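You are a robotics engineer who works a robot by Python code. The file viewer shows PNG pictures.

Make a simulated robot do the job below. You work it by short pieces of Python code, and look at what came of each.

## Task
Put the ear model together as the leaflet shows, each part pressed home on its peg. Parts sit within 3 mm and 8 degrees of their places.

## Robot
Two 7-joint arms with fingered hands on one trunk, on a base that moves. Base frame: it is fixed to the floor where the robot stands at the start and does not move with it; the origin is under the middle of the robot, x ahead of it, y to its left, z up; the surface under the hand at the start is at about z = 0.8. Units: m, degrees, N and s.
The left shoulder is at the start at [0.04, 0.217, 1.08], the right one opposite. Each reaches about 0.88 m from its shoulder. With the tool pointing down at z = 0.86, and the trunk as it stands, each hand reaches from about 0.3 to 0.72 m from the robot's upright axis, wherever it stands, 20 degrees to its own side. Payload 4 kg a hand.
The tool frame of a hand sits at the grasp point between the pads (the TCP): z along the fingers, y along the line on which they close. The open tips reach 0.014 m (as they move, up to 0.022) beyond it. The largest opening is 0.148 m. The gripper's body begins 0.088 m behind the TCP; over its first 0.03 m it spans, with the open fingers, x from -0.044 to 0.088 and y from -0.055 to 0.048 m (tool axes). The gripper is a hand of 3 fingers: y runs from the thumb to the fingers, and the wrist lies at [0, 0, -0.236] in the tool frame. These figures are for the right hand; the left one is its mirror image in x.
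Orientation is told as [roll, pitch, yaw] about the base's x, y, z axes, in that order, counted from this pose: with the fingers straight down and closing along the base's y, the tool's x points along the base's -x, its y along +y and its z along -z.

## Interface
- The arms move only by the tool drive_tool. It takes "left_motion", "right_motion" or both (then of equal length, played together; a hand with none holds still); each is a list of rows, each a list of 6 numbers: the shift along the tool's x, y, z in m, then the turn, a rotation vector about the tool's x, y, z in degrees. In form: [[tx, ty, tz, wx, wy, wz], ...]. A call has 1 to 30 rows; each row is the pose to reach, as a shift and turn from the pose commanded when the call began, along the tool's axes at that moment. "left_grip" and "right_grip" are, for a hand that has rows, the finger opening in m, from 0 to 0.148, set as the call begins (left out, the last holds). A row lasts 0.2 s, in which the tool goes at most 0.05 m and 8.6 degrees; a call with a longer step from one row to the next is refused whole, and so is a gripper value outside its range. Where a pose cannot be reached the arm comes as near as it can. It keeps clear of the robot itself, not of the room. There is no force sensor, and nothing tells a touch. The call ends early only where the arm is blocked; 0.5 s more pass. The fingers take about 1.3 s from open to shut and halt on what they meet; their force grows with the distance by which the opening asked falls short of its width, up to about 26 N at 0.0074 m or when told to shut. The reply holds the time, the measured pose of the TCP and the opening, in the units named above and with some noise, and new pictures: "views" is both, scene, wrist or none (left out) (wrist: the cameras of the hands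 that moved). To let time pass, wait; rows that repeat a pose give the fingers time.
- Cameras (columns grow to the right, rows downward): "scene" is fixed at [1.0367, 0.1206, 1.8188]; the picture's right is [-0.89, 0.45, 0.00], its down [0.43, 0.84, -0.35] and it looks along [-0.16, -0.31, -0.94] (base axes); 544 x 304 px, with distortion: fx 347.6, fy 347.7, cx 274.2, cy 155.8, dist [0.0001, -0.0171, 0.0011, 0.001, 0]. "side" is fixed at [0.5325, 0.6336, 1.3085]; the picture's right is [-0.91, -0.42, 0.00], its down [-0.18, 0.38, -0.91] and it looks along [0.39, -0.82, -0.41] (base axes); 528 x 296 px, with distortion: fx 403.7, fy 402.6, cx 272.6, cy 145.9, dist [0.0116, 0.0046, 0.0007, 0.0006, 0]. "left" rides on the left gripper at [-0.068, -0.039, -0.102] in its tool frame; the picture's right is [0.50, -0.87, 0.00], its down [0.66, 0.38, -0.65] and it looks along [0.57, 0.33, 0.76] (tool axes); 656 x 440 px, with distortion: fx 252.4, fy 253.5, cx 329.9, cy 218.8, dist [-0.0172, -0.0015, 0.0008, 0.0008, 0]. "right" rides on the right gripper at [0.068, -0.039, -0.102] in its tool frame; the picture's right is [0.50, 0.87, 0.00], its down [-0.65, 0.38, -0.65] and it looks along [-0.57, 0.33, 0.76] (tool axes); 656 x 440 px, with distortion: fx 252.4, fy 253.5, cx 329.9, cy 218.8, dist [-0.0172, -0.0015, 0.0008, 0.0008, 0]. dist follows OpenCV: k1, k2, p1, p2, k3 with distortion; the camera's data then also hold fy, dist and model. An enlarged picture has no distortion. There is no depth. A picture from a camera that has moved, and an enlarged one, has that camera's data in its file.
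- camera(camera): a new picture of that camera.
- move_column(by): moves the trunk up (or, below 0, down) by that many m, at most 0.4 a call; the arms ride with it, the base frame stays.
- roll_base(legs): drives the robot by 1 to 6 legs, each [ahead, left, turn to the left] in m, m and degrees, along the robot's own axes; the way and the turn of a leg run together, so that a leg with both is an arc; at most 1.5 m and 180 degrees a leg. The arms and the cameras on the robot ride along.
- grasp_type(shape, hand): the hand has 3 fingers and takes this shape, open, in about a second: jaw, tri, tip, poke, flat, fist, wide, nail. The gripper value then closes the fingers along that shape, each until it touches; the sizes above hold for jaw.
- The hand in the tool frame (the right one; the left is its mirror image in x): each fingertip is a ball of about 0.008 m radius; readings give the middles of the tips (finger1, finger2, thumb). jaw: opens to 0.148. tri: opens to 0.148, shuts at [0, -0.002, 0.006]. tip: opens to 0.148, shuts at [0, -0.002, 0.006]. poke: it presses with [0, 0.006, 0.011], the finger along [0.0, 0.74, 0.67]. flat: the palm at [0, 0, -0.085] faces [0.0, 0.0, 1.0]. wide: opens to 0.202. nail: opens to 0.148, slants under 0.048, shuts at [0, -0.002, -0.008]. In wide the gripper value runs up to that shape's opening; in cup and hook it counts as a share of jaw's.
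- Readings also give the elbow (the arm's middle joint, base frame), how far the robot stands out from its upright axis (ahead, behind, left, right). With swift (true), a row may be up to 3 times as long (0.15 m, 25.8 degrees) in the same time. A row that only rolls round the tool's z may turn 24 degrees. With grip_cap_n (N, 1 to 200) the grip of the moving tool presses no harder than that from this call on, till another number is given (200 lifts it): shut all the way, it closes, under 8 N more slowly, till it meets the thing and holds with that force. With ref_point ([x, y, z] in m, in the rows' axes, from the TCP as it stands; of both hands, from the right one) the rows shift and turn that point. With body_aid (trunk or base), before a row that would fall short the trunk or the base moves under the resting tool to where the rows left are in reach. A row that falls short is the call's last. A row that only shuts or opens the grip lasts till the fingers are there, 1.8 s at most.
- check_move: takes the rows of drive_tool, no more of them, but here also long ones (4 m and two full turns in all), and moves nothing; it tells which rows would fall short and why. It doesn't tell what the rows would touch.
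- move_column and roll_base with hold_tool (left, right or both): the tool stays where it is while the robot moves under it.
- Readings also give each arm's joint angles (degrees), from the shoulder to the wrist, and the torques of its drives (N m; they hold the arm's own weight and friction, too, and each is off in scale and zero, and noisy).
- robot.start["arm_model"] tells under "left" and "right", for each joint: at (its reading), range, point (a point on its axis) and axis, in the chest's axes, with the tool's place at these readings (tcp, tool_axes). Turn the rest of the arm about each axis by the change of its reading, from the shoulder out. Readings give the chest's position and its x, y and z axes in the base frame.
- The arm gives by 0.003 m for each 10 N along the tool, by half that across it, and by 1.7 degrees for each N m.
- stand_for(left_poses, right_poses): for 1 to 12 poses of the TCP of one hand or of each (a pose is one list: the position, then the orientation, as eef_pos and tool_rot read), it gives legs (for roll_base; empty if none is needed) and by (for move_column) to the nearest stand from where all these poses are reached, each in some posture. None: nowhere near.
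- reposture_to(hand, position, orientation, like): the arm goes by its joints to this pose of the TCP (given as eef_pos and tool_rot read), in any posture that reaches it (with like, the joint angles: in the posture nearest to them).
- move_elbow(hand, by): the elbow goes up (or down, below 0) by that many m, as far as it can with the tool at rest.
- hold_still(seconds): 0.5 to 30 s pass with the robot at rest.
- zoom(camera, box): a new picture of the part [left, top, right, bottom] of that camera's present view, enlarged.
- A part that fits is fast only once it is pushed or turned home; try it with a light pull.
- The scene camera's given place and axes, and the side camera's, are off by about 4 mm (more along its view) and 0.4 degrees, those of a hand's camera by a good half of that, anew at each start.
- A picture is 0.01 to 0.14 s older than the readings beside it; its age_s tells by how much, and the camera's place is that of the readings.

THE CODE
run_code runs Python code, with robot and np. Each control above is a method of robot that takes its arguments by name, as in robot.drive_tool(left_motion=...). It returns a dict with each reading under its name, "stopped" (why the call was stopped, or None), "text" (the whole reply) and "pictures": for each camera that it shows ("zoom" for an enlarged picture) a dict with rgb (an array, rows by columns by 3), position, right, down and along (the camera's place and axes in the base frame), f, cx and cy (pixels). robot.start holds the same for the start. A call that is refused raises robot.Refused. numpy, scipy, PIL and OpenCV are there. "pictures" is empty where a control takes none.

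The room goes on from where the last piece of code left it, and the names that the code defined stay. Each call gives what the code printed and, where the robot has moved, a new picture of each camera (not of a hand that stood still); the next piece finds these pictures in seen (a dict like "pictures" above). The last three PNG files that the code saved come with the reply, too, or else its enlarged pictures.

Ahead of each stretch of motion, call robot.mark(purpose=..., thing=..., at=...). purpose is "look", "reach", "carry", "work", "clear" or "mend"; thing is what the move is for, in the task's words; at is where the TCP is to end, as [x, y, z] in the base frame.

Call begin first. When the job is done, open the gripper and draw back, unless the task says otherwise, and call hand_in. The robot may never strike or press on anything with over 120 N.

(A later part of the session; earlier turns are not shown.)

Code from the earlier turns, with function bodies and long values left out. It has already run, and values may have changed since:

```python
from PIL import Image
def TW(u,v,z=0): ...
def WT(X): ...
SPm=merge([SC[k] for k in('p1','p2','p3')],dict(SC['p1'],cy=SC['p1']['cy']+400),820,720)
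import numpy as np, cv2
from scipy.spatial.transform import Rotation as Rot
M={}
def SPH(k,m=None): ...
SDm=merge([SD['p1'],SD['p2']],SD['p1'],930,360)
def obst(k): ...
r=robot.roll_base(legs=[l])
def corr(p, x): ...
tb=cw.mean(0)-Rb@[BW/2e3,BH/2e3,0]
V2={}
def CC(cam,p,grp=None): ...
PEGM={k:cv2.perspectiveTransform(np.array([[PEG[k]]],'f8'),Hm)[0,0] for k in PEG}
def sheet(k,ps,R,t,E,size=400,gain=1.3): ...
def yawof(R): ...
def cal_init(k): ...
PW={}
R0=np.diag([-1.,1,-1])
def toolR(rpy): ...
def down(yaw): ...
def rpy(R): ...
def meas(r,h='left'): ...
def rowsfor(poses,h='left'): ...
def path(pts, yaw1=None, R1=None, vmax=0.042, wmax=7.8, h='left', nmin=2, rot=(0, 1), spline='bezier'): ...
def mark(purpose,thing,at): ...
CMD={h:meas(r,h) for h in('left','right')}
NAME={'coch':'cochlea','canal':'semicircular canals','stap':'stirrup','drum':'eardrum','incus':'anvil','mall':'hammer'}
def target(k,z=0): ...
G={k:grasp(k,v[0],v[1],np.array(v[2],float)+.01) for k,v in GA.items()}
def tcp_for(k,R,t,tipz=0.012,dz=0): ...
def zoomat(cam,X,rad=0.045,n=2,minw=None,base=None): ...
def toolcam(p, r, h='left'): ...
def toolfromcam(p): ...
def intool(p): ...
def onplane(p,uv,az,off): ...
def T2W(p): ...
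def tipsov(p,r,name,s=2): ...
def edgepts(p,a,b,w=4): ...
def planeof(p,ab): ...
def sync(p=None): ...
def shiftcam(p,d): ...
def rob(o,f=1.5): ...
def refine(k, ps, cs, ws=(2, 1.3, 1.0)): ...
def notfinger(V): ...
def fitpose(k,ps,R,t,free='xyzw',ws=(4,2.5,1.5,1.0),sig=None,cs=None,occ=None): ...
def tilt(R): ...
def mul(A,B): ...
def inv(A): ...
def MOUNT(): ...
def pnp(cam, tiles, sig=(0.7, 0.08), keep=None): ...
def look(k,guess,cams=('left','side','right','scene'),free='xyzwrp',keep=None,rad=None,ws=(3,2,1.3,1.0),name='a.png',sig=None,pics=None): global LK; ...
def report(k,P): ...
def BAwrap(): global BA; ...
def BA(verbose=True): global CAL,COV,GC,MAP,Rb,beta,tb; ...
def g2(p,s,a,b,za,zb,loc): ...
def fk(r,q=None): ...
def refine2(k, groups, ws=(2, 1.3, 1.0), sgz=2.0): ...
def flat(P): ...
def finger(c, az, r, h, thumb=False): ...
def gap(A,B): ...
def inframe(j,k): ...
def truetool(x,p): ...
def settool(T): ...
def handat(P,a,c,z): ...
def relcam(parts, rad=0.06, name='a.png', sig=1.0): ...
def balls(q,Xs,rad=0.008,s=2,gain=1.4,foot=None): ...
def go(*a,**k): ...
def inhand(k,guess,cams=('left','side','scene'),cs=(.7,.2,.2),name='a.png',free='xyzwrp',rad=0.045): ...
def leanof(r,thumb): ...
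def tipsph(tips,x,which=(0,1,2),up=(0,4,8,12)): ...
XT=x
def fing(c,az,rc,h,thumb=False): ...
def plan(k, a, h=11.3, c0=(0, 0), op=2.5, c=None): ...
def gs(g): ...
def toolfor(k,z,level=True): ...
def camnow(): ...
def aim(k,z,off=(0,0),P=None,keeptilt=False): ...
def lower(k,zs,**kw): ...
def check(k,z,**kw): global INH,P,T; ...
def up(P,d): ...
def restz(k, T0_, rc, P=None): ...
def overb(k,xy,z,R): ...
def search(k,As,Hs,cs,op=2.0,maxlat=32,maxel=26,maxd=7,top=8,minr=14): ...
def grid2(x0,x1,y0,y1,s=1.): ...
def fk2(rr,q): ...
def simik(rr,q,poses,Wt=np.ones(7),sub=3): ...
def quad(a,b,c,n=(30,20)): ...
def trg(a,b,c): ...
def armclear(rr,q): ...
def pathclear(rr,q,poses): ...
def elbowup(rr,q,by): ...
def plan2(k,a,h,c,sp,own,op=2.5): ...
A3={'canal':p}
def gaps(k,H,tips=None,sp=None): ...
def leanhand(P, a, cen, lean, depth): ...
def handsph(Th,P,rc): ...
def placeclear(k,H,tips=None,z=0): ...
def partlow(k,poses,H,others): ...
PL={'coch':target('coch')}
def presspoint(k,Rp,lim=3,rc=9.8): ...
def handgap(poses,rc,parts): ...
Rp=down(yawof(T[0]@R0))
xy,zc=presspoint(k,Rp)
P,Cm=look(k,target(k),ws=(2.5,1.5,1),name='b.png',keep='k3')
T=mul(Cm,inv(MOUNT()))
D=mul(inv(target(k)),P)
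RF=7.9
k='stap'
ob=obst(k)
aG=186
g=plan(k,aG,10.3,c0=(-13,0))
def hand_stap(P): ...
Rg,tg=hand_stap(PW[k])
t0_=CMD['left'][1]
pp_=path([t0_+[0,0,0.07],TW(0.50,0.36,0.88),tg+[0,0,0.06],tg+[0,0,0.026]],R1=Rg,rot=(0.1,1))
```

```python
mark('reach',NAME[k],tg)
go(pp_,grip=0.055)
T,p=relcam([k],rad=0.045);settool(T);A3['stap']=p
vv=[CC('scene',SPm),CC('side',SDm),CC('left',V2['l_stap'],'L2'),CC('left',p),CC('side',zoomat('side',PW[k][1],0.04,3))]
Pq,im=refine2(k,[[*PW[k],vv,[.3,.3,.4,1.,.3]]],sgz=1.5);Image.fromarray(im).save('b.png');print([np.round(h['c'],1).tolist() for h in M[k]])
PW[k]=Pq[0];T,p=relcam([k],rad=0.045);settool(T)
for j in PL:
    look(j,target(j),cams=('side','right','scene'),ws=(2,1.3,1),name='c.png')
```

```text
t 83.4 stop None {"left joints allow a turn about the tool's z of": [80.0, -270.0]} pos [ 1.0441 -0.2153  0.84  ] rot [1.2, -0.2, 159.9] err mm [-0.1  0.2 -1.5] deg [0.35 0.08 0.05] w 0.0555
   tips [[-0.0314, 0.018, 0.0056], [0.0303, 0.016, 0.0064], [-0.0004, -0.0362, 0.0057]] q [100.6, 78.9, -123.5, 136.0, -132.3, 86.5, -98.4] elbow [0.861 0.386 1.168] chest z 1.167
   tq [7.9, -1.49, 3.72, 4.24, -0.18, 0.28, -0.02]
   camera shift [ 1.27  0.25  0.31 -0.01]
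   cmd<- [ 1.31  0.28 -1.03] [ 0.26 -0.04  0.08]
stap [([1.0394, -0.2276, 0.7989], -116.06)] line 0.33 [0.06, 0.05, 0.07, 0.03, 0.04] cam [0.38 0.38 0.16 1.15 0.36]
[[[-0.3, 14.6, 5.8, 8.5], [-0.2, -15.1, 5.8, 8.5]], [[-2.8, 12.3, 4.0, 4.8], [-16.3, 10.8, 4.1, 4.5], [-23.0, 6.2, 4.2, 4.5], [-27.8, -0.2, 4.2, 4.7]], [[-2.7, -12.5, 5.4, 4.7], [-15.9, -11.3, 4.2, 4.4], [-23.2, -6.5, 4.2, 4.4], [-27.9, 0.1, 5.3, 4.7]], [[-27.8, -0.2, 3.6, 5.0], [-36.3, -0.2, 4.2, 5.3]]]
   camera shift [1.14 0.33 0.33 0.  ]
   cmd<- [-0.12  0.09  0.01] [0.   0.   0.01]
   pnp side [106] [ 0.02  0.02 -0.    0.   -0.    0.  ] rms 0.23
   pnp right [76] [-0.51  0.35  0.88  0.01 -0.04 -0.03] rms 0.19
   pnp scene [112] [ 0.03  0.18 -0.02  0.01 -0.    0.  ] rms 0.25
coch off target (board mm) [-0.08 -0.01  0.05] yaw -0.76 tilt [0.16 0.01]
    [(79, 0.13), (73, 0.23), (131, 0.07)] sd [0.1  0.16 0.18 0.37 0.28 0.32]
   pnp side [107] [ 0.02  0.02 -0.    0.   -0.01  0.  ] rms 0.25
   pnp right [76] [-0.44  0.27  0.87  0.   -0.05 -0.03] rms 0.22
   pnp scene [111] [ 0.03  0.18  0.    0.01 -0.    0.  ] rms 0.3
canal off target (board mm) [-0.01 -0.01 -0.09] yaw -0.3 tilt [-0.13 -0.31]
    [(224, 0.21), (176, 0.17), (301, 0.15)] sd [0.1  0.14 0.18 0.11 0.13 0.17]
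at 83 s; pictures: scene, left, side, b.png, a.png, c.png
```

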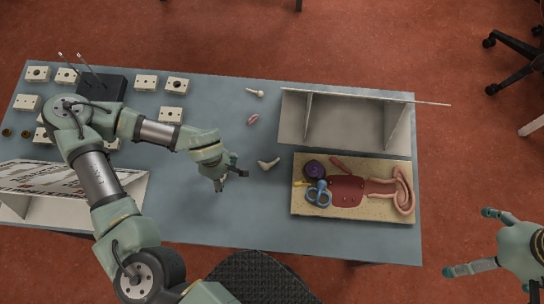

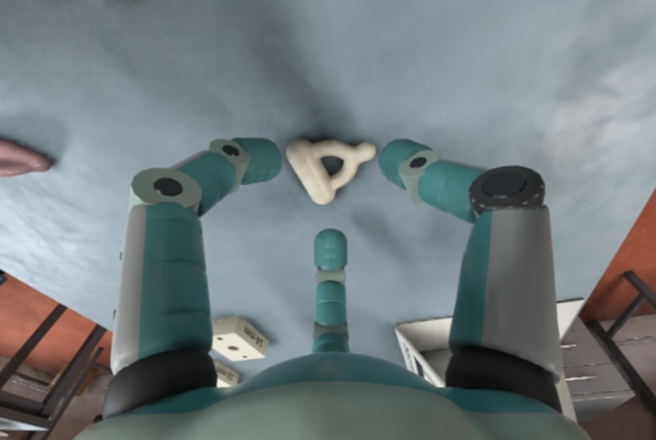

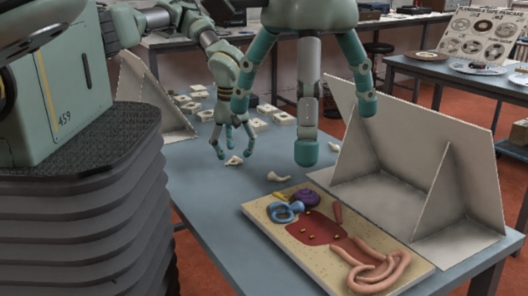

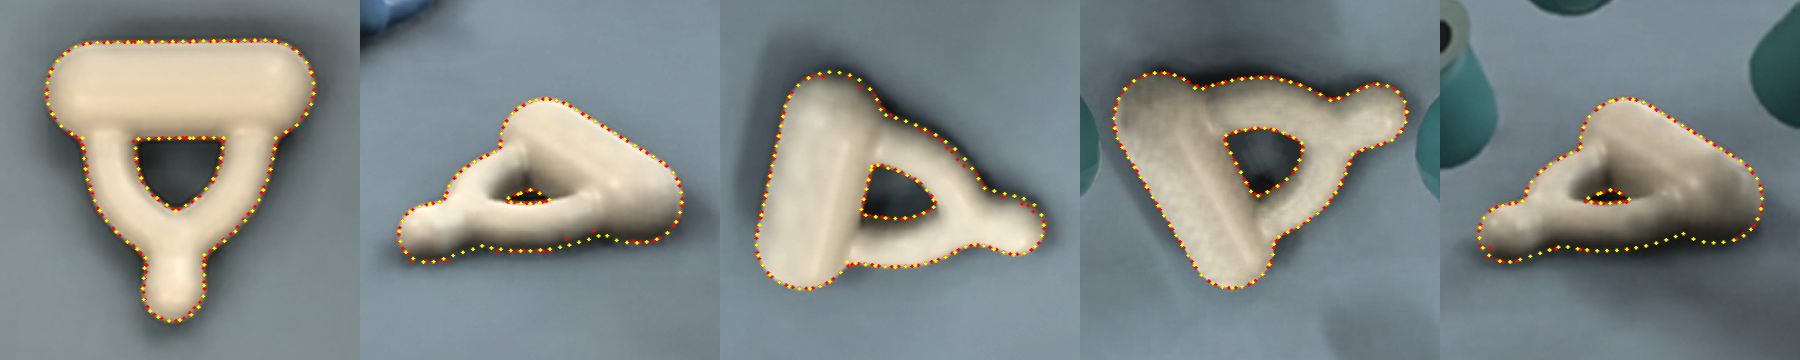

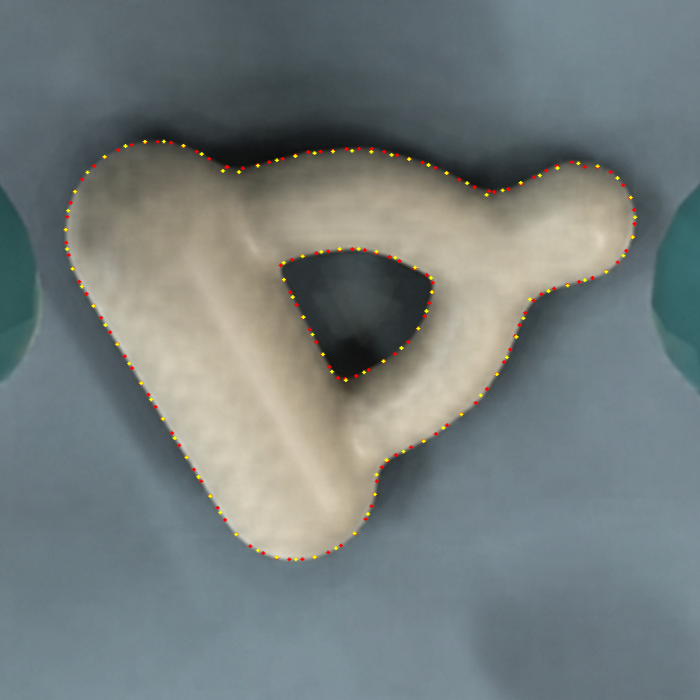

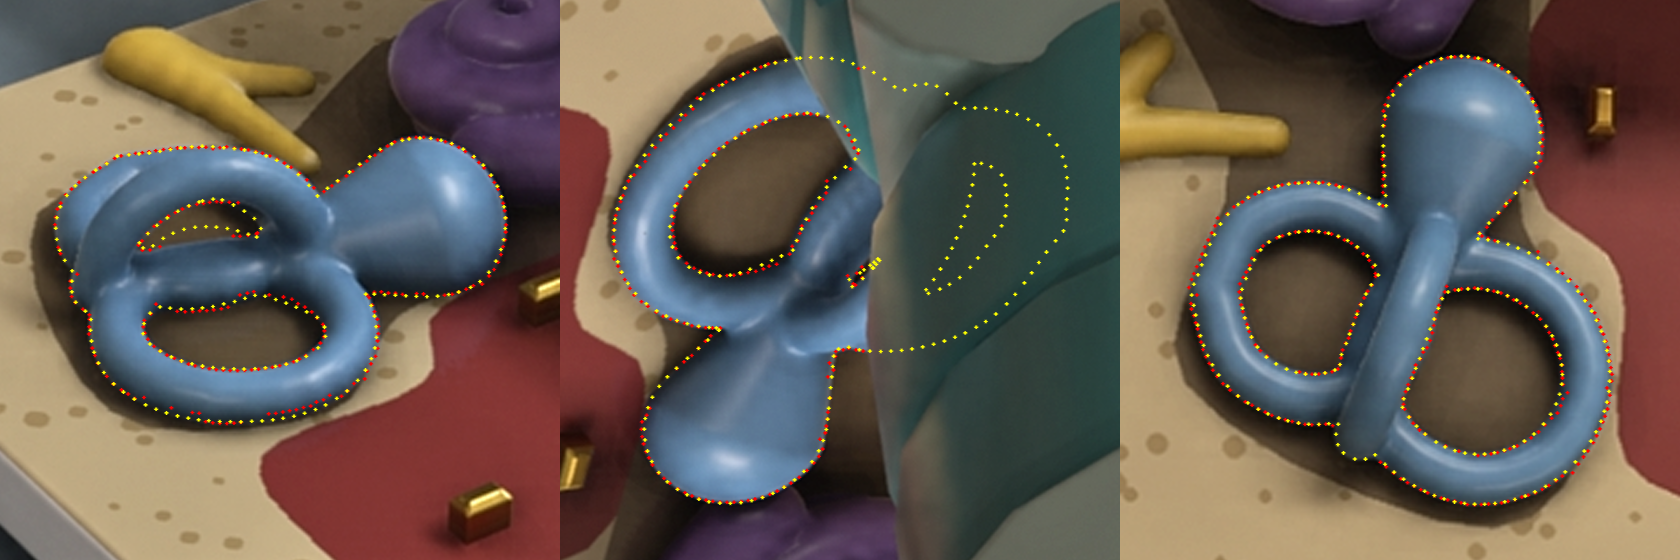

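```python
import inspect
print(k,aG,g)
print(CMD['left'])
Rg,tg=hand_stap(PW['stap']);print(Rg,tg, np.round((tg-CMD['left'][1])*1e3,1))
print({x:r[x] for x in r if x not in('pictures','text')})
print(PL.keys())
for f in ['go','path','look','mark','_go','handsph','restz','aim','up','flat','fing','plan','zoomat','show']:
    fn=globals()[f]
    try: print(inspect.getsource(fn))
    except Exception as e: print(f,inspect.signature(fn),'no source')
T,p=relcam(['stap'])
```

```text
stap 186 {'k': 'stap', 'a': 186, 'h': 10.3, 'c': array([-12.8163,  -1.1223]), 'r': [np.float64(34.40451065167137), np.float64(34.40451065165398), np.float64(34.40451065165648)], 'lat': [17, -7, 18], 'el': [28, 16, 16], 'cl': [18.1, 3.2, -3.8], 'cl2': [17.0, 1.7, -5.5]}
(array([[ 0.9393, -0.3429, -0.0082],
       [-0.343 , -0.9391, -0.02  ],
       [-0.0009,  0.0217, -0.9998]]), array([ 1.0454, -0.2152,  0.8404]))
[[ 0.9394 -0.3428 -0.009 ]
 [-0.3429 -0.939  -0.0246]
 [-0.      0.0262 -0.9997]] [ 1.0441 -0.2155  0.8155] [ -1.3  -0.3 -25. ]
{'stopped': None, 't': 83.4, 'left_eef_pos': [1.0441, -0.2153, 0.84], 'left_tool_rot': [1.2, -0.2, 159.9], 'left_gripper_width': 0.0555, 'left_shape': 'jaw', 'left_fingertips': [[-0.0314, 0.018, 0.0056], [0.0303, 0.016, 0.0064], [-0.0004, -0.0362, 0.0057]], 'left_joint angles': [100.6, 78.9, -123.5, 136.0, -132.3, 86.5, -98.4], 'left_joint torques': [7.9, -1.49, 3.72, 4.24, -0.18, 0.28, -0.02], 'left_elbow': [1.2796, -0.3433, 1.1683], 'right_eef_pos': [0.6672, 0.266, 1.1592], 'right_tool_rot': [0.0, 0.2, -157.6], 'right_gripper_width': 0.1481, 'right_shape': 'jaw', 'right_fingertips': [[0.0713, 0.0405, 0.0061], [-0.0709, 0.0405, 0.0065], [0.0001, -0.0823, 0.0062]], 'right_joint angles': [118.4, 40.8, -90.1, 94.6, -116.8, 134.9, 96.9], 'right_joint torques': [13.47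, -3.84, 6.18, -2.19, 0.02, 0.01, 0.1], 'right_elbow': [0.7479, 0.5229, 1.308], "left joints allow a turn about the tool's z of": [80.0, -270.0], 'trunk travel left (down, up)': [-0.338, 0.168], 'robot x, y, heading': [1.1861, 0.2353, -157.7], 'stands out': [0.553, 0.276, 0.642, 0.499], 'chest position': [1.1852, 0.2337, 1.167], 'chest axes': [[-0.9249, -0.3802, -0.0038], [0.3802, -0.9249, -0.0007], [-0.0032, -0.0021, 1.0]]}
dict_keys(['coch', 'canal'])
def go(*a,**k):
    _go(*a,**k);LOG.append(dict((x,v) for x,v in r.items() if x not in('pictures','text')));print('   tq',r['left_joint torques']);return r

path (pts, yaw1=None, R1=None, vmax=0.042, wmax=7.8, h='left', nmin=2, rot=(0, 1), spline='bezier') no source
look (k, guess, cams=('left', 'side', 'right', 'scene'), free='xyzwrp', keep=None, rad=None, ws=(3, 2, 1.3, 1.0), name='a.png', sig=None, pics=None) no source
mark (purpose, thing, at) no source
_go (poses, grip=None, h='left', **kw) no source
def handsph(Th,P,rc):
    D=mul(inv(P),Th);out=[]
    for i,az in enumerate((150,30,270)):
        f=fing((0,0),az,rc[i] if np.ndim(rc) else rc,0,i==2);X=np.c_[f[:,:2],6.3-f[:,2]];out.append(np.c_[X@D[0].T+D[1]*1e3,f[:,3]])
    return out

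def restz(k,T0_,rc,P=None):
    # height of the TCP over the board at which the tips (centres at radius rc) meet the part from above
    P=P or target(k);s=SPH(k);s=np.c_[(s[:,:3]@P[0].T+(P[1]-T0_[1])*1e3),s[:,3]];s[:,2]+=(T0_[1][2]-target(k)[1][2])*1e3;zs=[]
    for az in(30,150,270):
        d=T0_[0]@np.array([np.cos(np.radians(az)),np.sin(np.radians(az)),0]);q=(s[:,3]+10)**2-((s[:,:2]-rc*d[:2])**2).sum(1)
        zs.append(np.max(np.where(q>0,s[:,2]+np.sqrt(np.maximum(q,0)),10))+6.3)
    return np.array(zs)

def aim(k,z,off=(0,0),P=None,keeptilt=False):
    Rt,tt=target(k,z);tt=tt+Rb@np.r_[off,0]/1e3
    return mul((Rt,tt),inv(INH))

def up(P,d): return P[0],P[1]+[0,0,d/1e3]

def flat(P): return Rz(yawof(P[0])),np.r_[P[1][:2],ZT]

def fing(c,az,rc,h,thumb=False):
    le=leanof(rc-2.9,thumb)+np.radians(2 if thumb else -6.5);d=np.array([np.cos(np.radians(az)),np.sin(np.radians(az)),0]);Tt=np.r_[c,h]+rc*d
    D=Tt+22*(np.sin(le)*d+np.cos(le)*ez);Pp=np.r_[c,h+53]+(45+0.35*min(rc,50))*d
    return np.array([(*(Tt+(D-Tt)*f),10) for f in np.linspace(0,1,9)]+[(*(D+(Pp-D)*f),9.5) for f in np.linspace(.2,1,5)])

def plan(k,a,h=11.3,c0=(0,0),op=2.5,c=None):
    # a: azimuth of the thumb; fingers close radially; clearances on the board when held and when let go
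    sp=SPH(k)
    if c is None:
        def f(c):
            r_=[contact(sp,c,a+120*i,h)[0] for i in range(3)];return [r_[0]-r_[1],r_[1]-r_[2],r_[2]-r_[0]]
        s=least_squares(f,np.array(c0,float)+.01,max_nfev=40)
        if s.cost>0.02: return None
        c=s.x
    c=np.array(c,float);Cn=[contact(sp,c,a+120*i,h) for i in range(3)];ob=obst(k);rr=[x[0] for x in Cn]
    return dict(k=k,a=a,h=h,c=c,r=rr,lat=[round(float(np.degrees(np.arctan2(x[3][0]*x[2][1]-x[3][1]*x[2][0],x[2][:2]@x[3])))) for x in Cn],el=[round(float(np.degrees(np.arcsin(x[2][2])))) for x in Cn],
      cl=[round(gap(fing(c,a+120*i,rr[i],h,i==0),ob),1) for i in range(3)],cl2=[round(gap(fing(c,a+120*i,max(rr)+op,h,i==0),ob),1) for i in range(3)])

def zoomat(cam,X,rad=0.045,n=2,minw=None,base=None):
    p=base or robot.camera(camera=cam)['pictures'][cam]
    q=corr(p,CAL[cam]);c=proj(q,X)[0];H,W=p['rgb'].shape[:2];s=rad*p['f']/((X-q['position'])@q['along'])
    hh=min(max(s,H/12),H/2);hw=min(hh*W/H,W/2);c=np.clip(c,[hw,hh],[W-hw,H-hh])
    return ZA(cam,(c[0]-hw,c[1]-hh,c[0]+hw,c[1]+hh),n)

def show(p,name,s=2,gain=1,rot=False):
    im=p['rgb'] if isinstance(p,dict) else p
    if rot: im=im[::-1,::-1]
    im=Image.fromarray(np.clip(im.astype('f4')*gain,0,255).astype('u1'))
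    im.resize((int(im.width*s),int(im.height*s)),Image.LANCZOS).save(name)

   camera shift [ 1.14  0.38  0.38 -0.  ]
at 83 s; pictures: a.png
```

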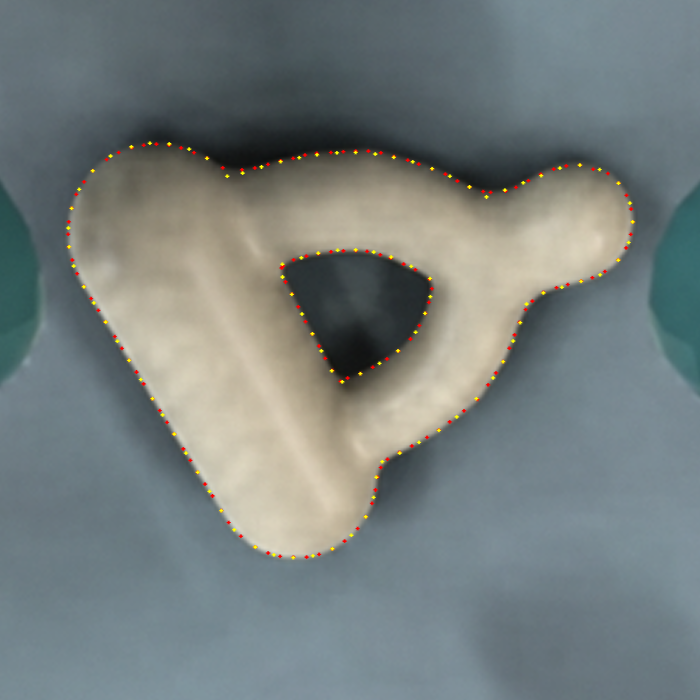

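```python
print(np.round((T[1]-CMD['left'][1])*1e3,2))
Rg,tg=hand_stap(PW['stap'])
mark('reach',NAME[k],tg)
go(path([tg+[0,0,.012],tg],R1=Rg,vmax=0.013,nmin=3))
P,T,H,pp=inhand(k,PW['stap'],free='xyw')
print('tool err',np.round((T[1]-tg)*1e3,2),'part moved',np.round((P[1]-PW['stap'][1])*1e3,2))
print(r['left_fingertips'],r['left_eef_pos'])
print([round(gap(f,SPH(k)),1) for f in handsph(T,P,38.4)])
```

```text
[-0.    0.04  0.05]
t 85.1 stop None {"left joints allow a turn about the tool's z of": [80.0, -270.0]} pos [ 1.0435 -0.2161  0.815 ] rot [1.2, -0.2, 159.9] err mm [-0.6 -0.6 -0.5] deg [ 0.35  0.08 -0.05] w 0.0556
   tips [[-0.0314, 0.018, 0.0056], [0.0303, 0.016, 0.0064], [-0.0004, -0.0362, 0.0057]] q [96.2, 77.1, -124.3, 133.9, -134.5, 81.9, -95.4] elbow [0.852 0.381 1.163] chest z 1.167
   tq [7.74, -1.09, 3.62, 4.25, -0.06, 0.09, 0.06]
stap at [596.11 353.56   0.  ] yaw -116.06 tilt [0. 0.] [(140, 0.04), (75, 0.07), (35, 0.23)] sd [0.19 0.21 0.18] 
   in hand [ 0.18 12.23 16.61] tool z 16.35
tool err [-0.58 -0.38 -0.2 ] part moved [-0.08 -0.09  0.  ]
[[-0.0314, 0.018, 0.0056], [0.0303, 0.016, 0.0064], [-0.0004, -0.0362, 0.0057]] [1.0435, -0.2161, 0.815]
[2.3, 1.4, 0.8]
at 85 s; pictures: scene, left, side, a.png
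```

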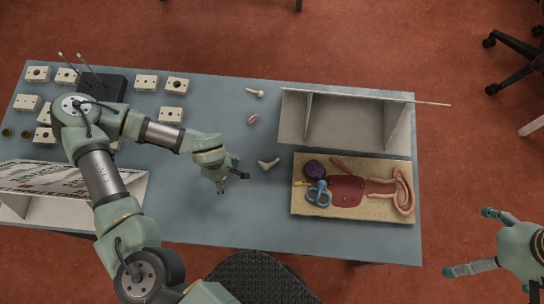

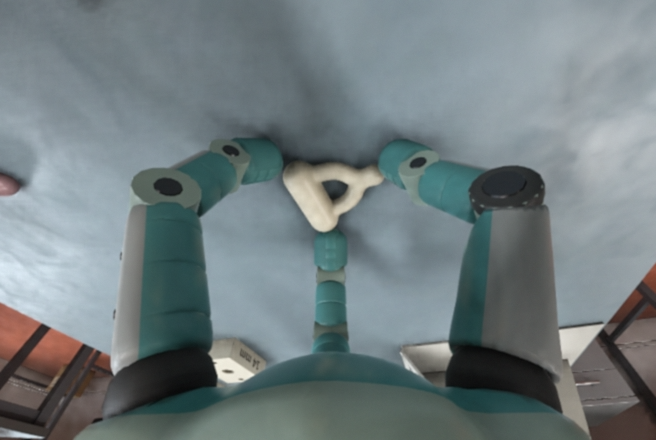

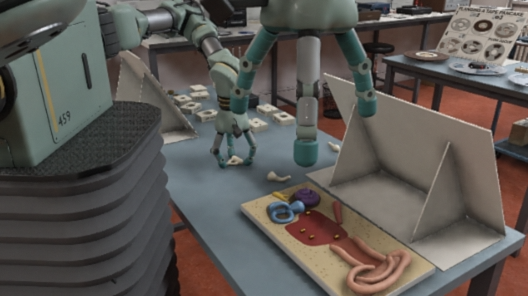

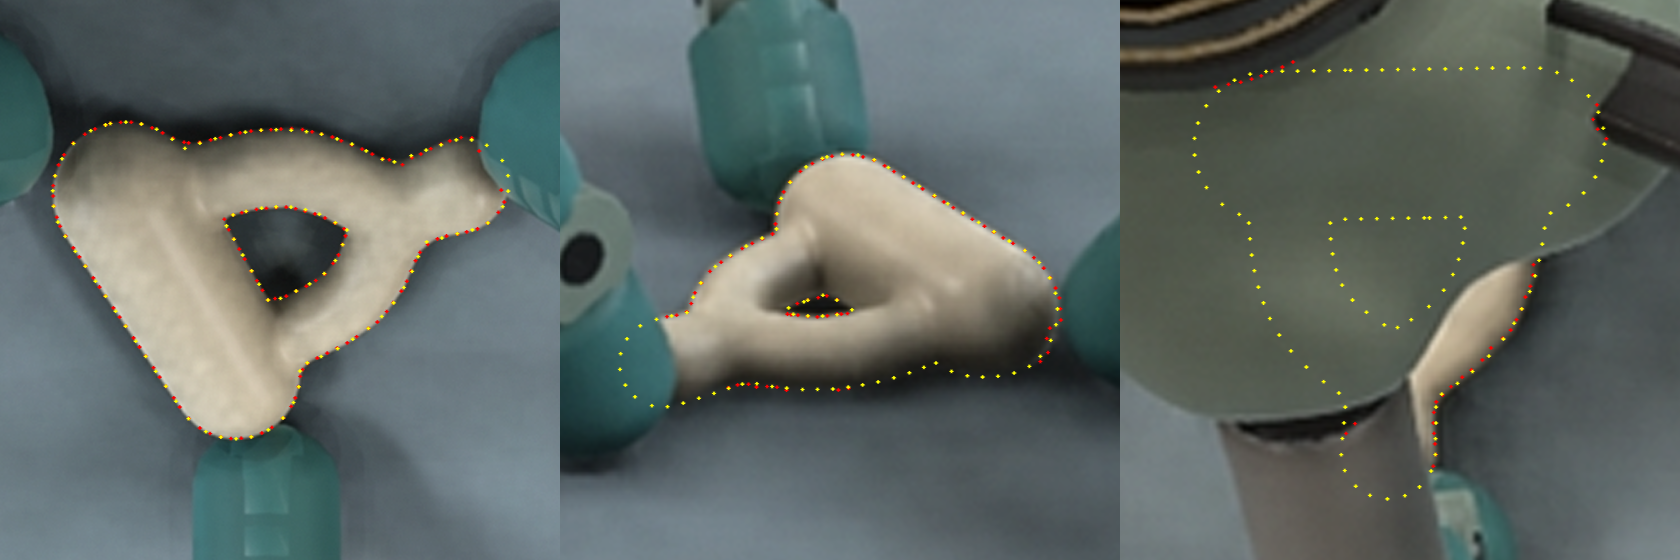

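```python
go([CMD['left']],grip=0.0,grip_cap_n=4)
P,T,INH,pp=inhand(k,P)
print(r['left_fingertips'],np.hypot(*np.array(r['left_fingertips'])[:,:2].T))
```

```text
t 86.1 stop None {"left joints allow a turn about the tool's z of": [80.0, -270.0]} pos [ 1.0433 -0.2159  0.8151] rot [1.2, -0.2, 159.9] err mm [-0.8 -0.4 -0.4] deg [ 0.35  0.08 -0.05] w 0.0482
   tips [[-0.0279, 0.0162, 0.0051], [0.0266, 0.0147, 0.0061], [0.0, -0.0321, 0.0059]] q [96.1, 77.1, -124.3, 133.9, -134.5, 81.9, -95.3] elbow [0.852 0.381 1.163] chest z 1.167
   tq [8.31, -0.11, 3.32, 4.75, -0.22, 0.22, 0.0]
stap at [594.94 352.24  -0.7 ] yaw -119.01 tilt [0.09 0.04] [(125, 0.04), (60, 0.04), (29, 0.15)] sd [0.21 0.28 0.31 0.34 0.41 0.6 ] 
   in hand [-1.24 13.17 16.81] tool z 15.82
[[-0.0279, 0.0162, 0.0051], [0.0266, 0.0147, 0.0061], [0.0, -0.0321, 0.0059]] [0.0323 0.0304 0.0321]
at 86 s; pictures: scene, left, side, a.png
```

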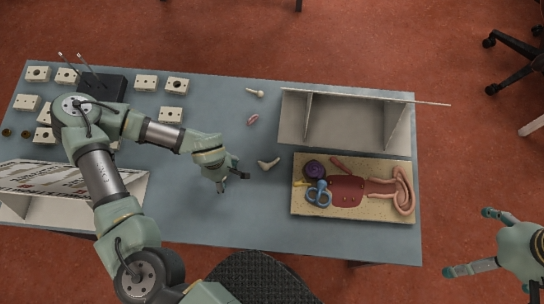

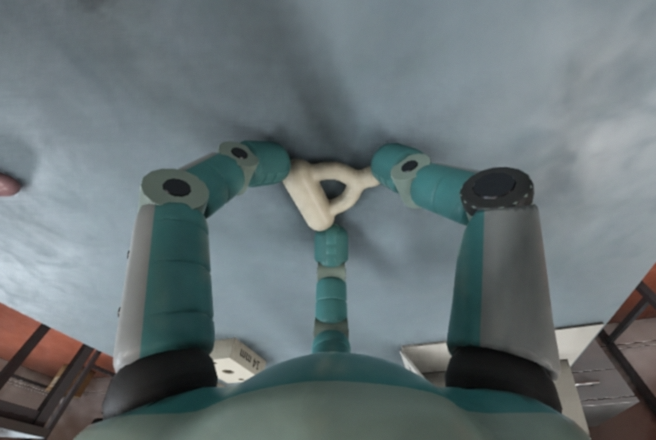

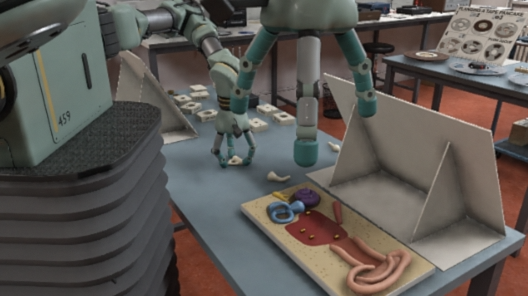

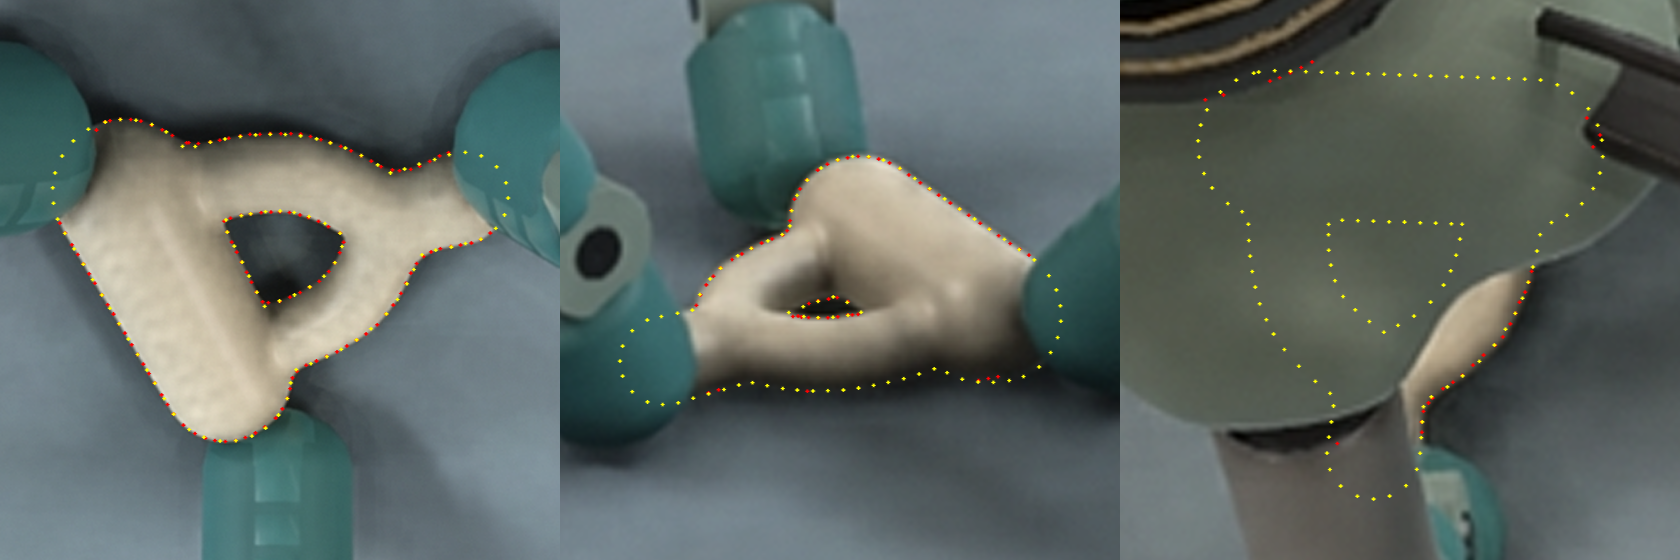

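```python
def contacts(k,H,tips):
    s=SPH(k);S=np.c_[s[:,:3]@H[0].T+H[1]*1e3,s[:,3]];out=[]
    for t in np.array(tips)*1e3:
        d=np.linalg.norm(S[:,:3]-t,axis=1)-S[:,3];i=d.argmin();n=t-S[i,:3];n/=np.linalg.norm(n);rad=np.r_[t[:2]/np.linalg.norm(t[:2]),0]
        out.append(dict(d=round(d[i],1),lat=round(np.degrees(np.arctan2(np.cross(rad,n)[2],rad@n))),el=round(np.degrees(np.arcsin(-n[2])))))
    return out
print(contacts(k,INH,r['left_fingertips']))
settool(T)
Tpl=mul(target(k,12),inv(INH));print(Tpl,WT(Tpl[1]),WT(T[1]))
print(placeclear(k,INH),placeclear(k,INH,z=3.5))
print(yawof(Tpl[0]@R0),yawof(T[0]@R0))
print({j:np.round(WT(PW[j][1]),3) for j in PW})
print(np.round(WT(tb),3))
```

```text
[{'d': np.float64(5.7), 'lat': 5, 'el': 24}, {'d': np.float64(5.8), 'lat': -31, 'el': 20}, {'d': np.float64(6.7), 'lat': -24, 'el': 30}]
   cmd<- [-0.62 -0.45 -0.72] [ 0.29  0.   -0.03]
(array([[ 0.3815,  0.9242,  0.0207],
       [ 0.9244, -0.3814, -0.0093],
       [-0.0007,  0.0226, -0.9997]]), array([ 0.7518, -0.0366,  0.8477])) [0.2509 0.3591 0.8477] [0.5932 0.3657 0.8147]
[2.4, -2.1, 16.0] [3.6, 0.0, 16.7]
-112.42436351557951 159.91461229727526
{'coch': array([0.528, 0.261, 0.799]), 'canal': array([0.722, 0.39 , 0.799]), 'stap': array([0.596, 0.354, 0.799]), 'drum': array([0.524, 0.171, 0.799]), 'incus': array([0.462, 0.325, 0.799]), 'mall': array([0.509, 0.074, 0.799])}
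[0.019 0.264 0.819]
at 86 s; pictures: none, as the robot has not moved
```

```python
mark('carry',NAME[k],Tpl[1])
H0=INH
go([up(CMD['left'],4),up(CMD['left'],10)])
P,T,INH,pp=inhand(k,mul(CMD['left'],H0))
print('change',np.round((INH[1]-H0[1])*1e3,2),np.round(np.degrees(Rot.from_matrix(INH[0]@H0[0].T).as_rotvec()),2))
print(contacts(k,INH,r['left_fingertips']))
```

```text
t 87.1 stop None {"left joints allow a turn about the tool's z of": [80.0, -270.0]} pos [ 1.0423 -0.2157  0.8254] rot [1.2, -0.2, 159.9] err mm [-1.2  0.2  0.7] deg [ 0.06  0.08 -0.01] w 0.0454
   tips [[-0.0272, 0.0133, 0.0063], [0.0265, 0.0141, 0.0049], [0.0002, -0.0282, 0.0052]] q [97.5, 77.7, -123.6, 134.7, -133.6, 83.7, -96.5] elbow [0.853 0.38  1.163] chest z 1.167
   tq [8.79, -1.18, 3.86, 4.71, -0.06, 0.27, -0.05]
stap at [594.44 354.24   8.98] yaw -122.49 tilt [-5.09  2.76] [(117, 0.06), (78, 0.08), (31, 0.23)] sd [0.21 0.27 0.29 0.3  0.38 0.4 ] 
   in hand [-0.89 11.38 17.17] tool z 25.88
change [ 0.35 -1.79  0.36] [-5.73 -0.66  3.48]
[{'d': np.float64(5.5), 'lat': 0, 'el': 22}, {'d': np.float64(6.0), 'lat': -26, 'el': 26}, {'d': np.float64(7.8), 'lat': -60, 'el': 54}]
at 87 s; pictures: scene, left, side, a.png
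```

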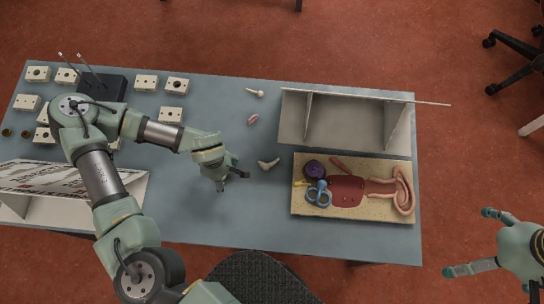

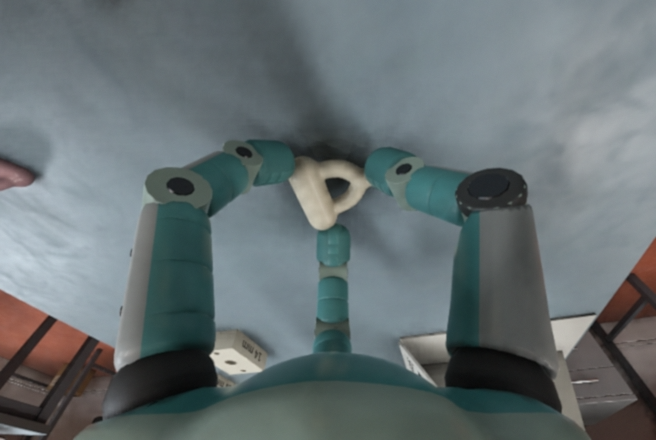

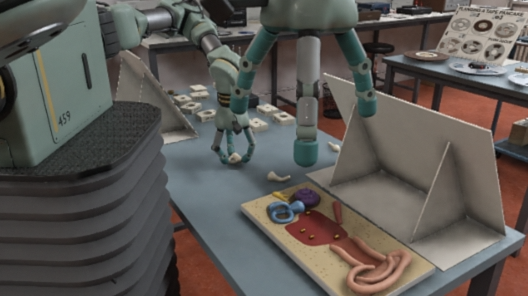

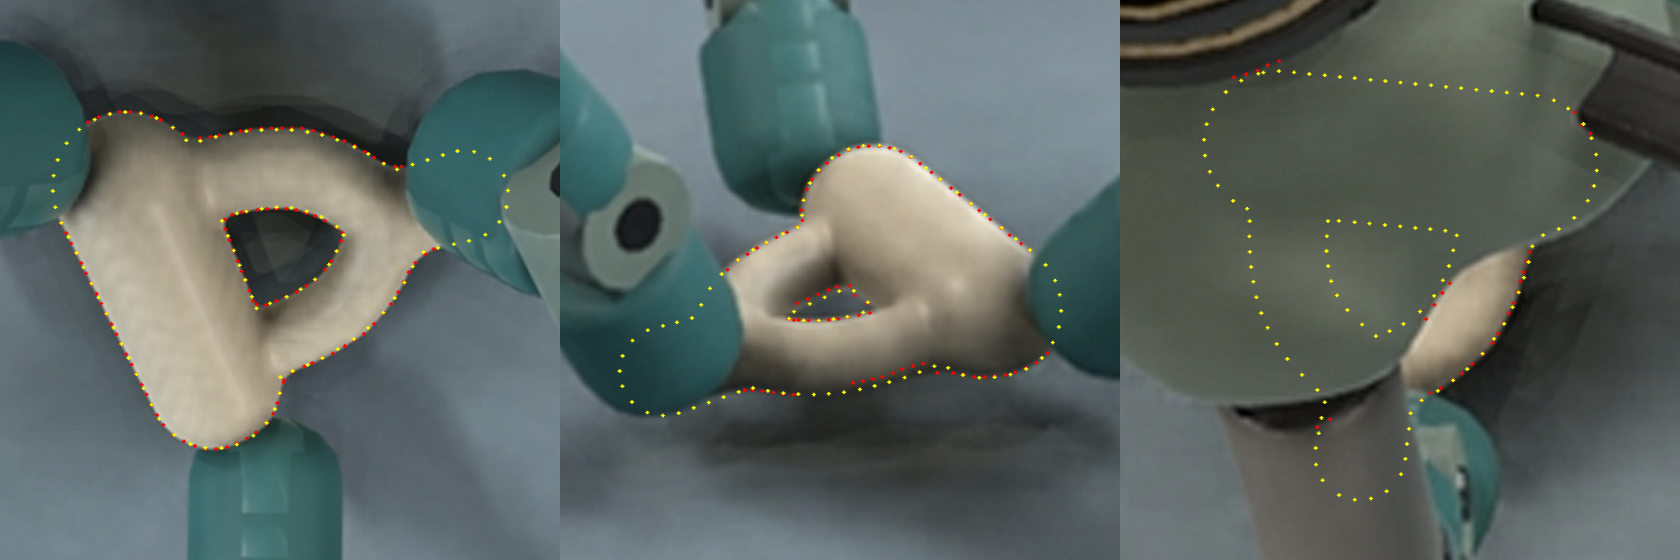

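```python
H1=INH
P,T,INH,pp=inhand(k,P)
print('change',np.round((INH[1]-H1[1])*1e3,2),np.round(np.degrees(Rot.from_matrix(INH[0]@H1[0].T).as_rotvec()),2))
x=robot.camera(camera='left');print({a:b for a,b in x.items() if a not in('pictures',)})
```

```text
stap at [594.27 354.33   9.06] yaw -122.48 tilt [-5.13  2.82] [(118, 0.05), (80, 0.09), (31, 0.2)] sd [0.22 0.27 0.29 0.31 0.39 0.4 ] 
   in hand [-0.89 11.38 17.16] tool z 25.95
change [ 0.   -0.   -0.01] [-0.06 -0.03 -0.  ]
{'stopped': None, 'text': 'taken', 'taken': ''}
at 87 s; pictures: a.png
```

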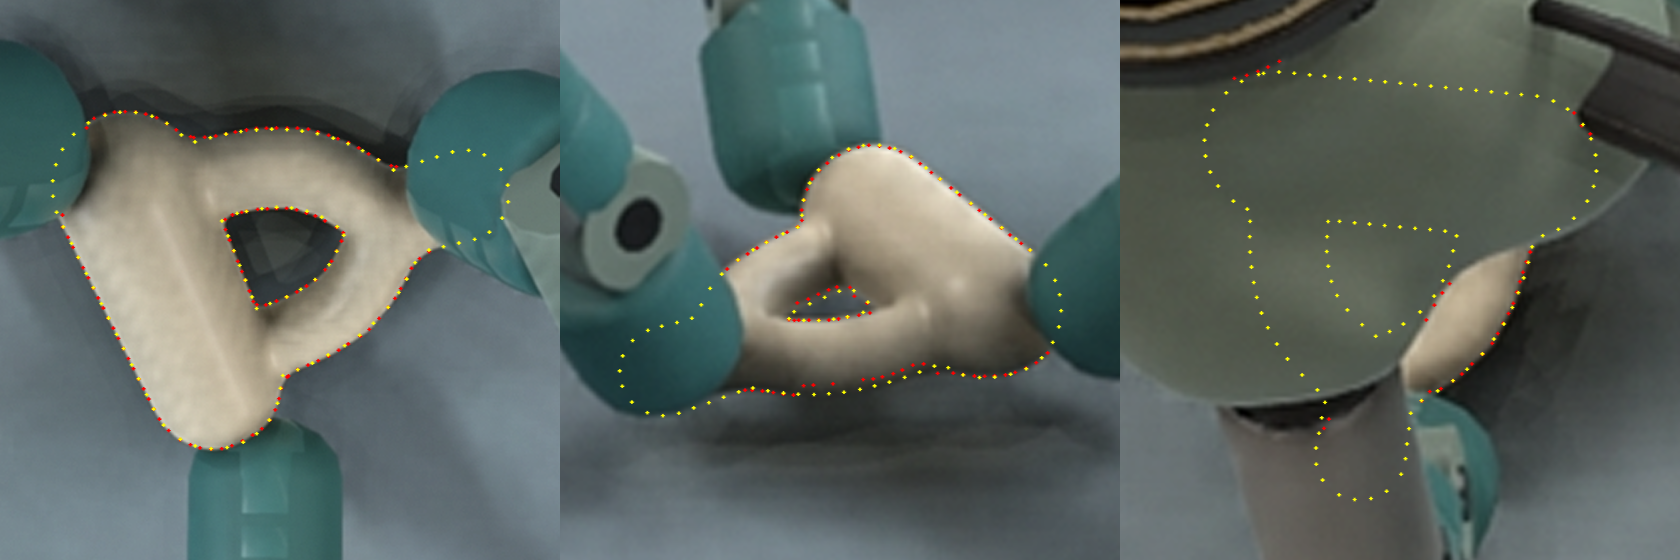

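```python
for a in range(120,240,4):
    g_=plan('stap',a,10.3,(-10,0))
    if g_: print(a,np.round(g_['c'],1),round(g_['r'][0],1),'lat',g_['lat'],'el',g_['el'],'cl',g_['cl'],g_['cl2'])
    else: print(a,None)
s=SPH('stap');print(len(s));print(np.round(s[::max(1,len(s)//60)],1))
print(RF,XT)
```

```text
120 [-8.5 -0.1] 24.0 lat [-7, 4, 0] el [30, 30, 16] cl [17.4, 15.6, -11.7] [15.9, 13.7, -13.3]
124 [-8.5  0.1] 24.1 lat [-9, 9, -5] el [30, 30, 16] cl [17.3, 15.9, -12.7] [15.3, 14.0, -14.5]
128 [-8.4  0.4] 24.2 lat [-11, 6, -7] el [30, 29, 16] cl [16.9, 16.3, -13.5] [14.9, 14.4, -15.4]
132 [-8.3  0.7] 24.4 lat [-13, 4, -13] el [30, 29, 16] cl [16.8, 16.8, -13.9] [14.7, 14.9, -15.9]
136 [-8.2  0.9] 24.6 lat [-14, 2, -14] el [30, 28, 16] cl [16.8, 17.5, -13.8] [14.7, 15.6, -15.8]
140 [-8.3  0.4] 25.3 lat [-11, -43, -18] el [30, 16, 16] cl [17.2, 17.1, -13.6] [15.2, 15.3, -15.3]
144 [-8.4 -0.3] 26.2 lat [-12, -38, -22] el [29, 16, 16] cl [18.0, 16.8, -13.1] [16.1, 14.9, -14.7]
148 [-8.4 -1. ] 27.0 lat [-9, -33, -29] el [29, 16, 16] cl [19.1, 16.7, -12.6] [17.4, 14.9, -13.9]
152 [-8.1 -1.4] 27.8 lat [-11, -28, -32] el [29, 16, 16] cl [20.4, 17.0, -11.9] [18.8, 15.3, -12.7]
156 [-8.6 -0.5] 29.5 lat [-69, -26, -28] el [28, 16, 16] cl [20.0, 15.9, -9.7] [18.8, 15.5, -10.3]
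160 [-9.7  0.5] 31.3 lat [-56, -25, -18] el [28, 16, 16] cl [19.9, 14.6, -6.6] [18.9, 14.1, -7.0]
164 [-10.8   1. ] 32.6 lat [-44, -24, -9] el [28, 16, 16] cl [21.0, 13.3, -4.2] [20.3, 12.6, -5.7]
168 [-11.8   1.1] 33.5 lat [-33, -23, -2] el [28, 16, 16] cl [22.9, 11.9, -5.2] [22.6, 11.0, -6.7]
172 [-12.6   0.8] 34.2 lat [-21, -21, 4] el [28, 16, 16] cl [25.5, 10.2, -5.5] [25.5, 9.2, -7.0]
176 [-13.1   0.3] 34.5 lat [-10, -18, 10] el [28, 16, 16] cl [24.9, 8.4, -5.4] [24.4, 7.3, -6.8]
180 [-13.3  -0.3] 34.7 lat [1, -14, 14] el [28, 16, 16] cl [21.9, 6.3, -4.9] [21.2, 5.1, -6.5]
184 [-13.1  -0.9] 34.5 lat [11, -10, 17] el [28, 16, 16] cl [19.2, 4.3, -4.2] [18.3, 2.8, -5.8]
188 [-12.5  -1.3] 34.2 lat [22, -4, 20] el [28, 16, 16] cl [17.1, 2.2, -3.3] [15.9, 0.6, -5.0]
192 [-11.6  -1.5] 33.5 lat [34, 2, 21] el [28, 16, 16] cl [15.7, 0.4, -2.4] [14.3, -1.4, -4.1]
196 [-10.6  -1.4] 32.6 lat [45, 10, 23] el [28, 16, 16] cl [15.3, -1.0, -1.4] [13.6, -2.9, -3.0]
200 [-9.5 -0.8] 31.2 lat [57, 18, 24] el [28, 16, 16] cl [15.8, -1.7, -0.4] [14.0, -3.7, -2.0]
204 [-8.4  0.2] 29.5 lat [71, 29, 24] el [28, 16, 16] cl [17.3, -1.2, 0.7] [15.4, -3.3, -0.8]
208 [-8.1  1. ] 27.9 lat [13, 32, 27] el [28, 16, 16] cl [18.1, -0.9, 2.4] [16.2, -2.3, 1.0]
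212 [-8.3  0.6] 27.0 lat [15, 30, 32] el [29, 16, 16] cl [17.5, -2.4, 4.7] [15.6, -2.2, 3.4]
216 [-8.4  0.1] 26.2 lat [13, 23, 37] el [30, 16, 16] cl [17.0, -3.7, 6.9] [15.0, -3.8, 5.8]
220 [-8.3 -0.5] 25.3 lat [11, 19, 41] el [31, 16, 16] cl [16.7, -4.9, 9.1] [14.6, -5.2, 8.0]
224 [-8.  -1.2] 24.5 lat [14, 15, 46] el [31, 16, 16] cl [16.5, -5.9, 11.2] [14.4, -6.5, 10.2]
228 [-8.2 -1. ] 24.2 lat [12, 13, -8] el [31, 16, 30] cl [16.4, -7.4, 12.8] [14.3, -8.3, 12.0]
232 [-8.3 -0.7] 24.1 lat [9, 8, -10] el [31, 16, 30] cl [16.4, -9.0, 14.3] [14.3, -10.1, 13.8]
236 [-8.4 -0.4] 24.0 lat [7, 6, -11] el [30, 16, 30] cl [16.5, -10.4, 15.9] [14.5, -11.8, 15.5]
83
[[ -0.3  14.6   5.8   8.5]
 [ -0.3  13.4   5.8   8.5]
 [ -0.3  12.1   5.8   8.5]
 [ -0.3  10.9   5.8   8.5]
 [ -0.3   9.6   5.8   8.5]
 [ -0.3   8.4   5.8   8.5]
 [ -0.3   7.2   5.8   8.5]
 [ -0.3   5.9   5.8   8.5]
 [ -0.3   4.7   5.8   8.5]
 [ -0.3   3.5   5.8   8.5]
 [ -0.3   2.2   5.8   8.5]
 [ -0.3   1.    5.8   8.5]
 [ -0.3  -0.3   5.8   8.5]
 [ -0.2  -1.5   5.8   8.5]
 [ -0.2  -2.7   5.8   8.5]
 [ -0.2  -4.    5.8   8.5]
 [ -0.2  -5.2   5.8   8.5]
 [ -0.2  -6.4   5.8   8.5]
 [ -0.2  -7.7   5.8   8.5]
 [ -0.2  -8.9   5.8   8.5]
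 [ -0.2 -10.1   5.8   8.5]
 [ -0.2 -11.4   5.8   8.5]
 [ -0.2 -12.6   5.8   8.5]
 [ -0.2 -13.9   5.8   8.5]
 [ -0.2 -15.1   5.8   8.5]
 [ -2.8  12.3   4.    4.8]
 [ -5.   12.3   4.    4.7]
 [ -7.1  12.3   4.    4.6]
 [ -9.   12.2   4.    4.6]
 [-10.7  12.    4.    4.6]
 [-12.3  11.8   4.    4.5]
 [-13.7  11.5   4.    4.5]
 [-15.1  11.2   4.    4.5]
 [-16.3  10.8   4.1   4.5]
 [-17.4  10.4   4.1   4.5]
 [-18.4   9.9   4.1   4.5]
 [-19.4   9.4   4.1   4.5]
 [-20.2   8.8   4.2   4.5]
 [-21.    8.2   4.2   4.5]
 [-21.7   7.6   4.2   4.5]
 [-22.4   6.9   4.2   4.5]
 [-23.    6.2   4.2   4.5]
 [-23.7   5.5   4.3   4.6]
 [-24.2   4.8   4.3   4.6]
 [-24.8   4.    4.3   4.6]
 [-25.4   3.2   4.3   4.6]
 [-26.    2.4   4.3   4.6]
 [-26.6   1.5   4.3   4.7]
 [-27.2   0.7   4.2   4.7]
 [-27.8  -0.2   4.2   4.7]
 [ -2.7 -12.5   5.4   4.7]
 [ -4.8 -12.6   5.2   4.7]
 [ -6.7 -12.6   5.    4.6]
 [ -8.5 -12.6   4.8   4.6]
 [-10.2 -12.5   4.6   4.5]
 [-11.8 -12.3   4.5   4.5]
 [-13.2 -12.    4.3   4.4]
 [-14.6 -11.7   4.2   4.4]
 [-15.9 -11.3   4.2   4.4]
 [-17.  -10.9   4.1   4.4]
 [-18.1 -10.4   4.1   4.4]
 [-19.1  -9.8   4.    4.4]
 [-20.1  -9.3   4.    4.4]
 [-21.   -8.6   4.1   4.4]
 [-21.8  -8.    4.1   4.4]
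 [-22.5  -7.3   4.1   4.4]
 [-23.2  -6.5   4.2   4.4]
 [-23.9  -5.8   4.3   4.5]
 [-24.5  -5.    4.4   4.5]
 [-25.1  -4.2   4.5   4.5]
 [-25.7  -3.4   4.6   4.5]
 [-26.3  -2.5   4.8   4.6]
 [-26.8  -1.7   4.9   4.6]
 [-27.4  -0.8   5.1   4.7]
 [-27.9   0.1   5.3   4.7]
 [-27.8  -0.2   3.6   5. ]
 [-29.   -0.2   3.7   5. ]
 [-30.2  -0.2   3.8   5.1]
 [-31.4  -0.2   3.9   5.1]
 [-32.6  -0.2   3.9   5.2]
 [-33.8  -0.2   4.    5.2]
 [-35.1  -0.2   4.1   5.2]
 [-36.3  -0.2   4.2   5.3]]
7.9 [10.0061 -0.2359  2.7908  0.7505 -6.5038  1.8516  0.0443]
at 87 s; pictures: none, as the robot has not moved
```

```python
settool(T)
Td=up(CMD['left'],-7)
mark('mend',NAME[k],Td[1])
go([Td])
go([Td],grip=0.058)
P,T,H,pp=inhand(k,flat(P),free='xyw')
```

```text
   cmd<- [-0.37  0.59  0.13] [-0.07  0.06  0.02]
t 88.1 stop None {"left joints allow a turn about the tool's z of": [80.0, -270.0]} pos [ 1.0432 -0.2156  0.8197] rot [1.3, -0.3, 159.9] err mm [ 0.1 -0.3  1.8] deg [ 0.07  0.15 -0.03] w 0.0454
   tips [[-0.0272, 0.0133, 0.0063], [0.0265, 0.0141, 0.0049], [0.0002, -0.0282, 0.0052]] q [96.4, 77.4, -123.8, 134.3, -134.3, 82.7, -95.7] elbow [0.852 0.379 1.162] chest z 1.167
   tq [7.59, -0.09, 3.31, 4.4, -0.13, 0.15, -0.07]
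t 89.0 stop None {"left joints allow a turn about the tool's z of": [80.0, -270.0]} pos [ 1.0435 -0.2158  0.8194] rot [1.3, -0.3, 159.9] err mm [ 0.4 -0.5  1.5] deg [ 0.07  0.15 -0.03] w 0.0583
   tips [[-0.0334, 0.019, 0.0061], [0.0321, 0.0195, 0.006], [-0.0002, -0.0364, 0.0055]] q [96.4, 77.4, -123.8, 134.3, -134.4, 82.7, -95.7] elbow [0.852 0.379 1.162] chest z 1.167
   tq [8.32, -0.78, 3.59, 4.78, -0.11, 0.21, 0.02]
stap at [594.58 353.6    0.  ] yaw -122.32 tilt [0. 0.] [(146, 0.04), (82, 0.07), (31, 0.22)] sd [0.2  0.21 0.17] 
   in hand [-1.12 12.7  20.13] tool z 19.83
at 89 s; pictures: scene, left, side, a.png
```

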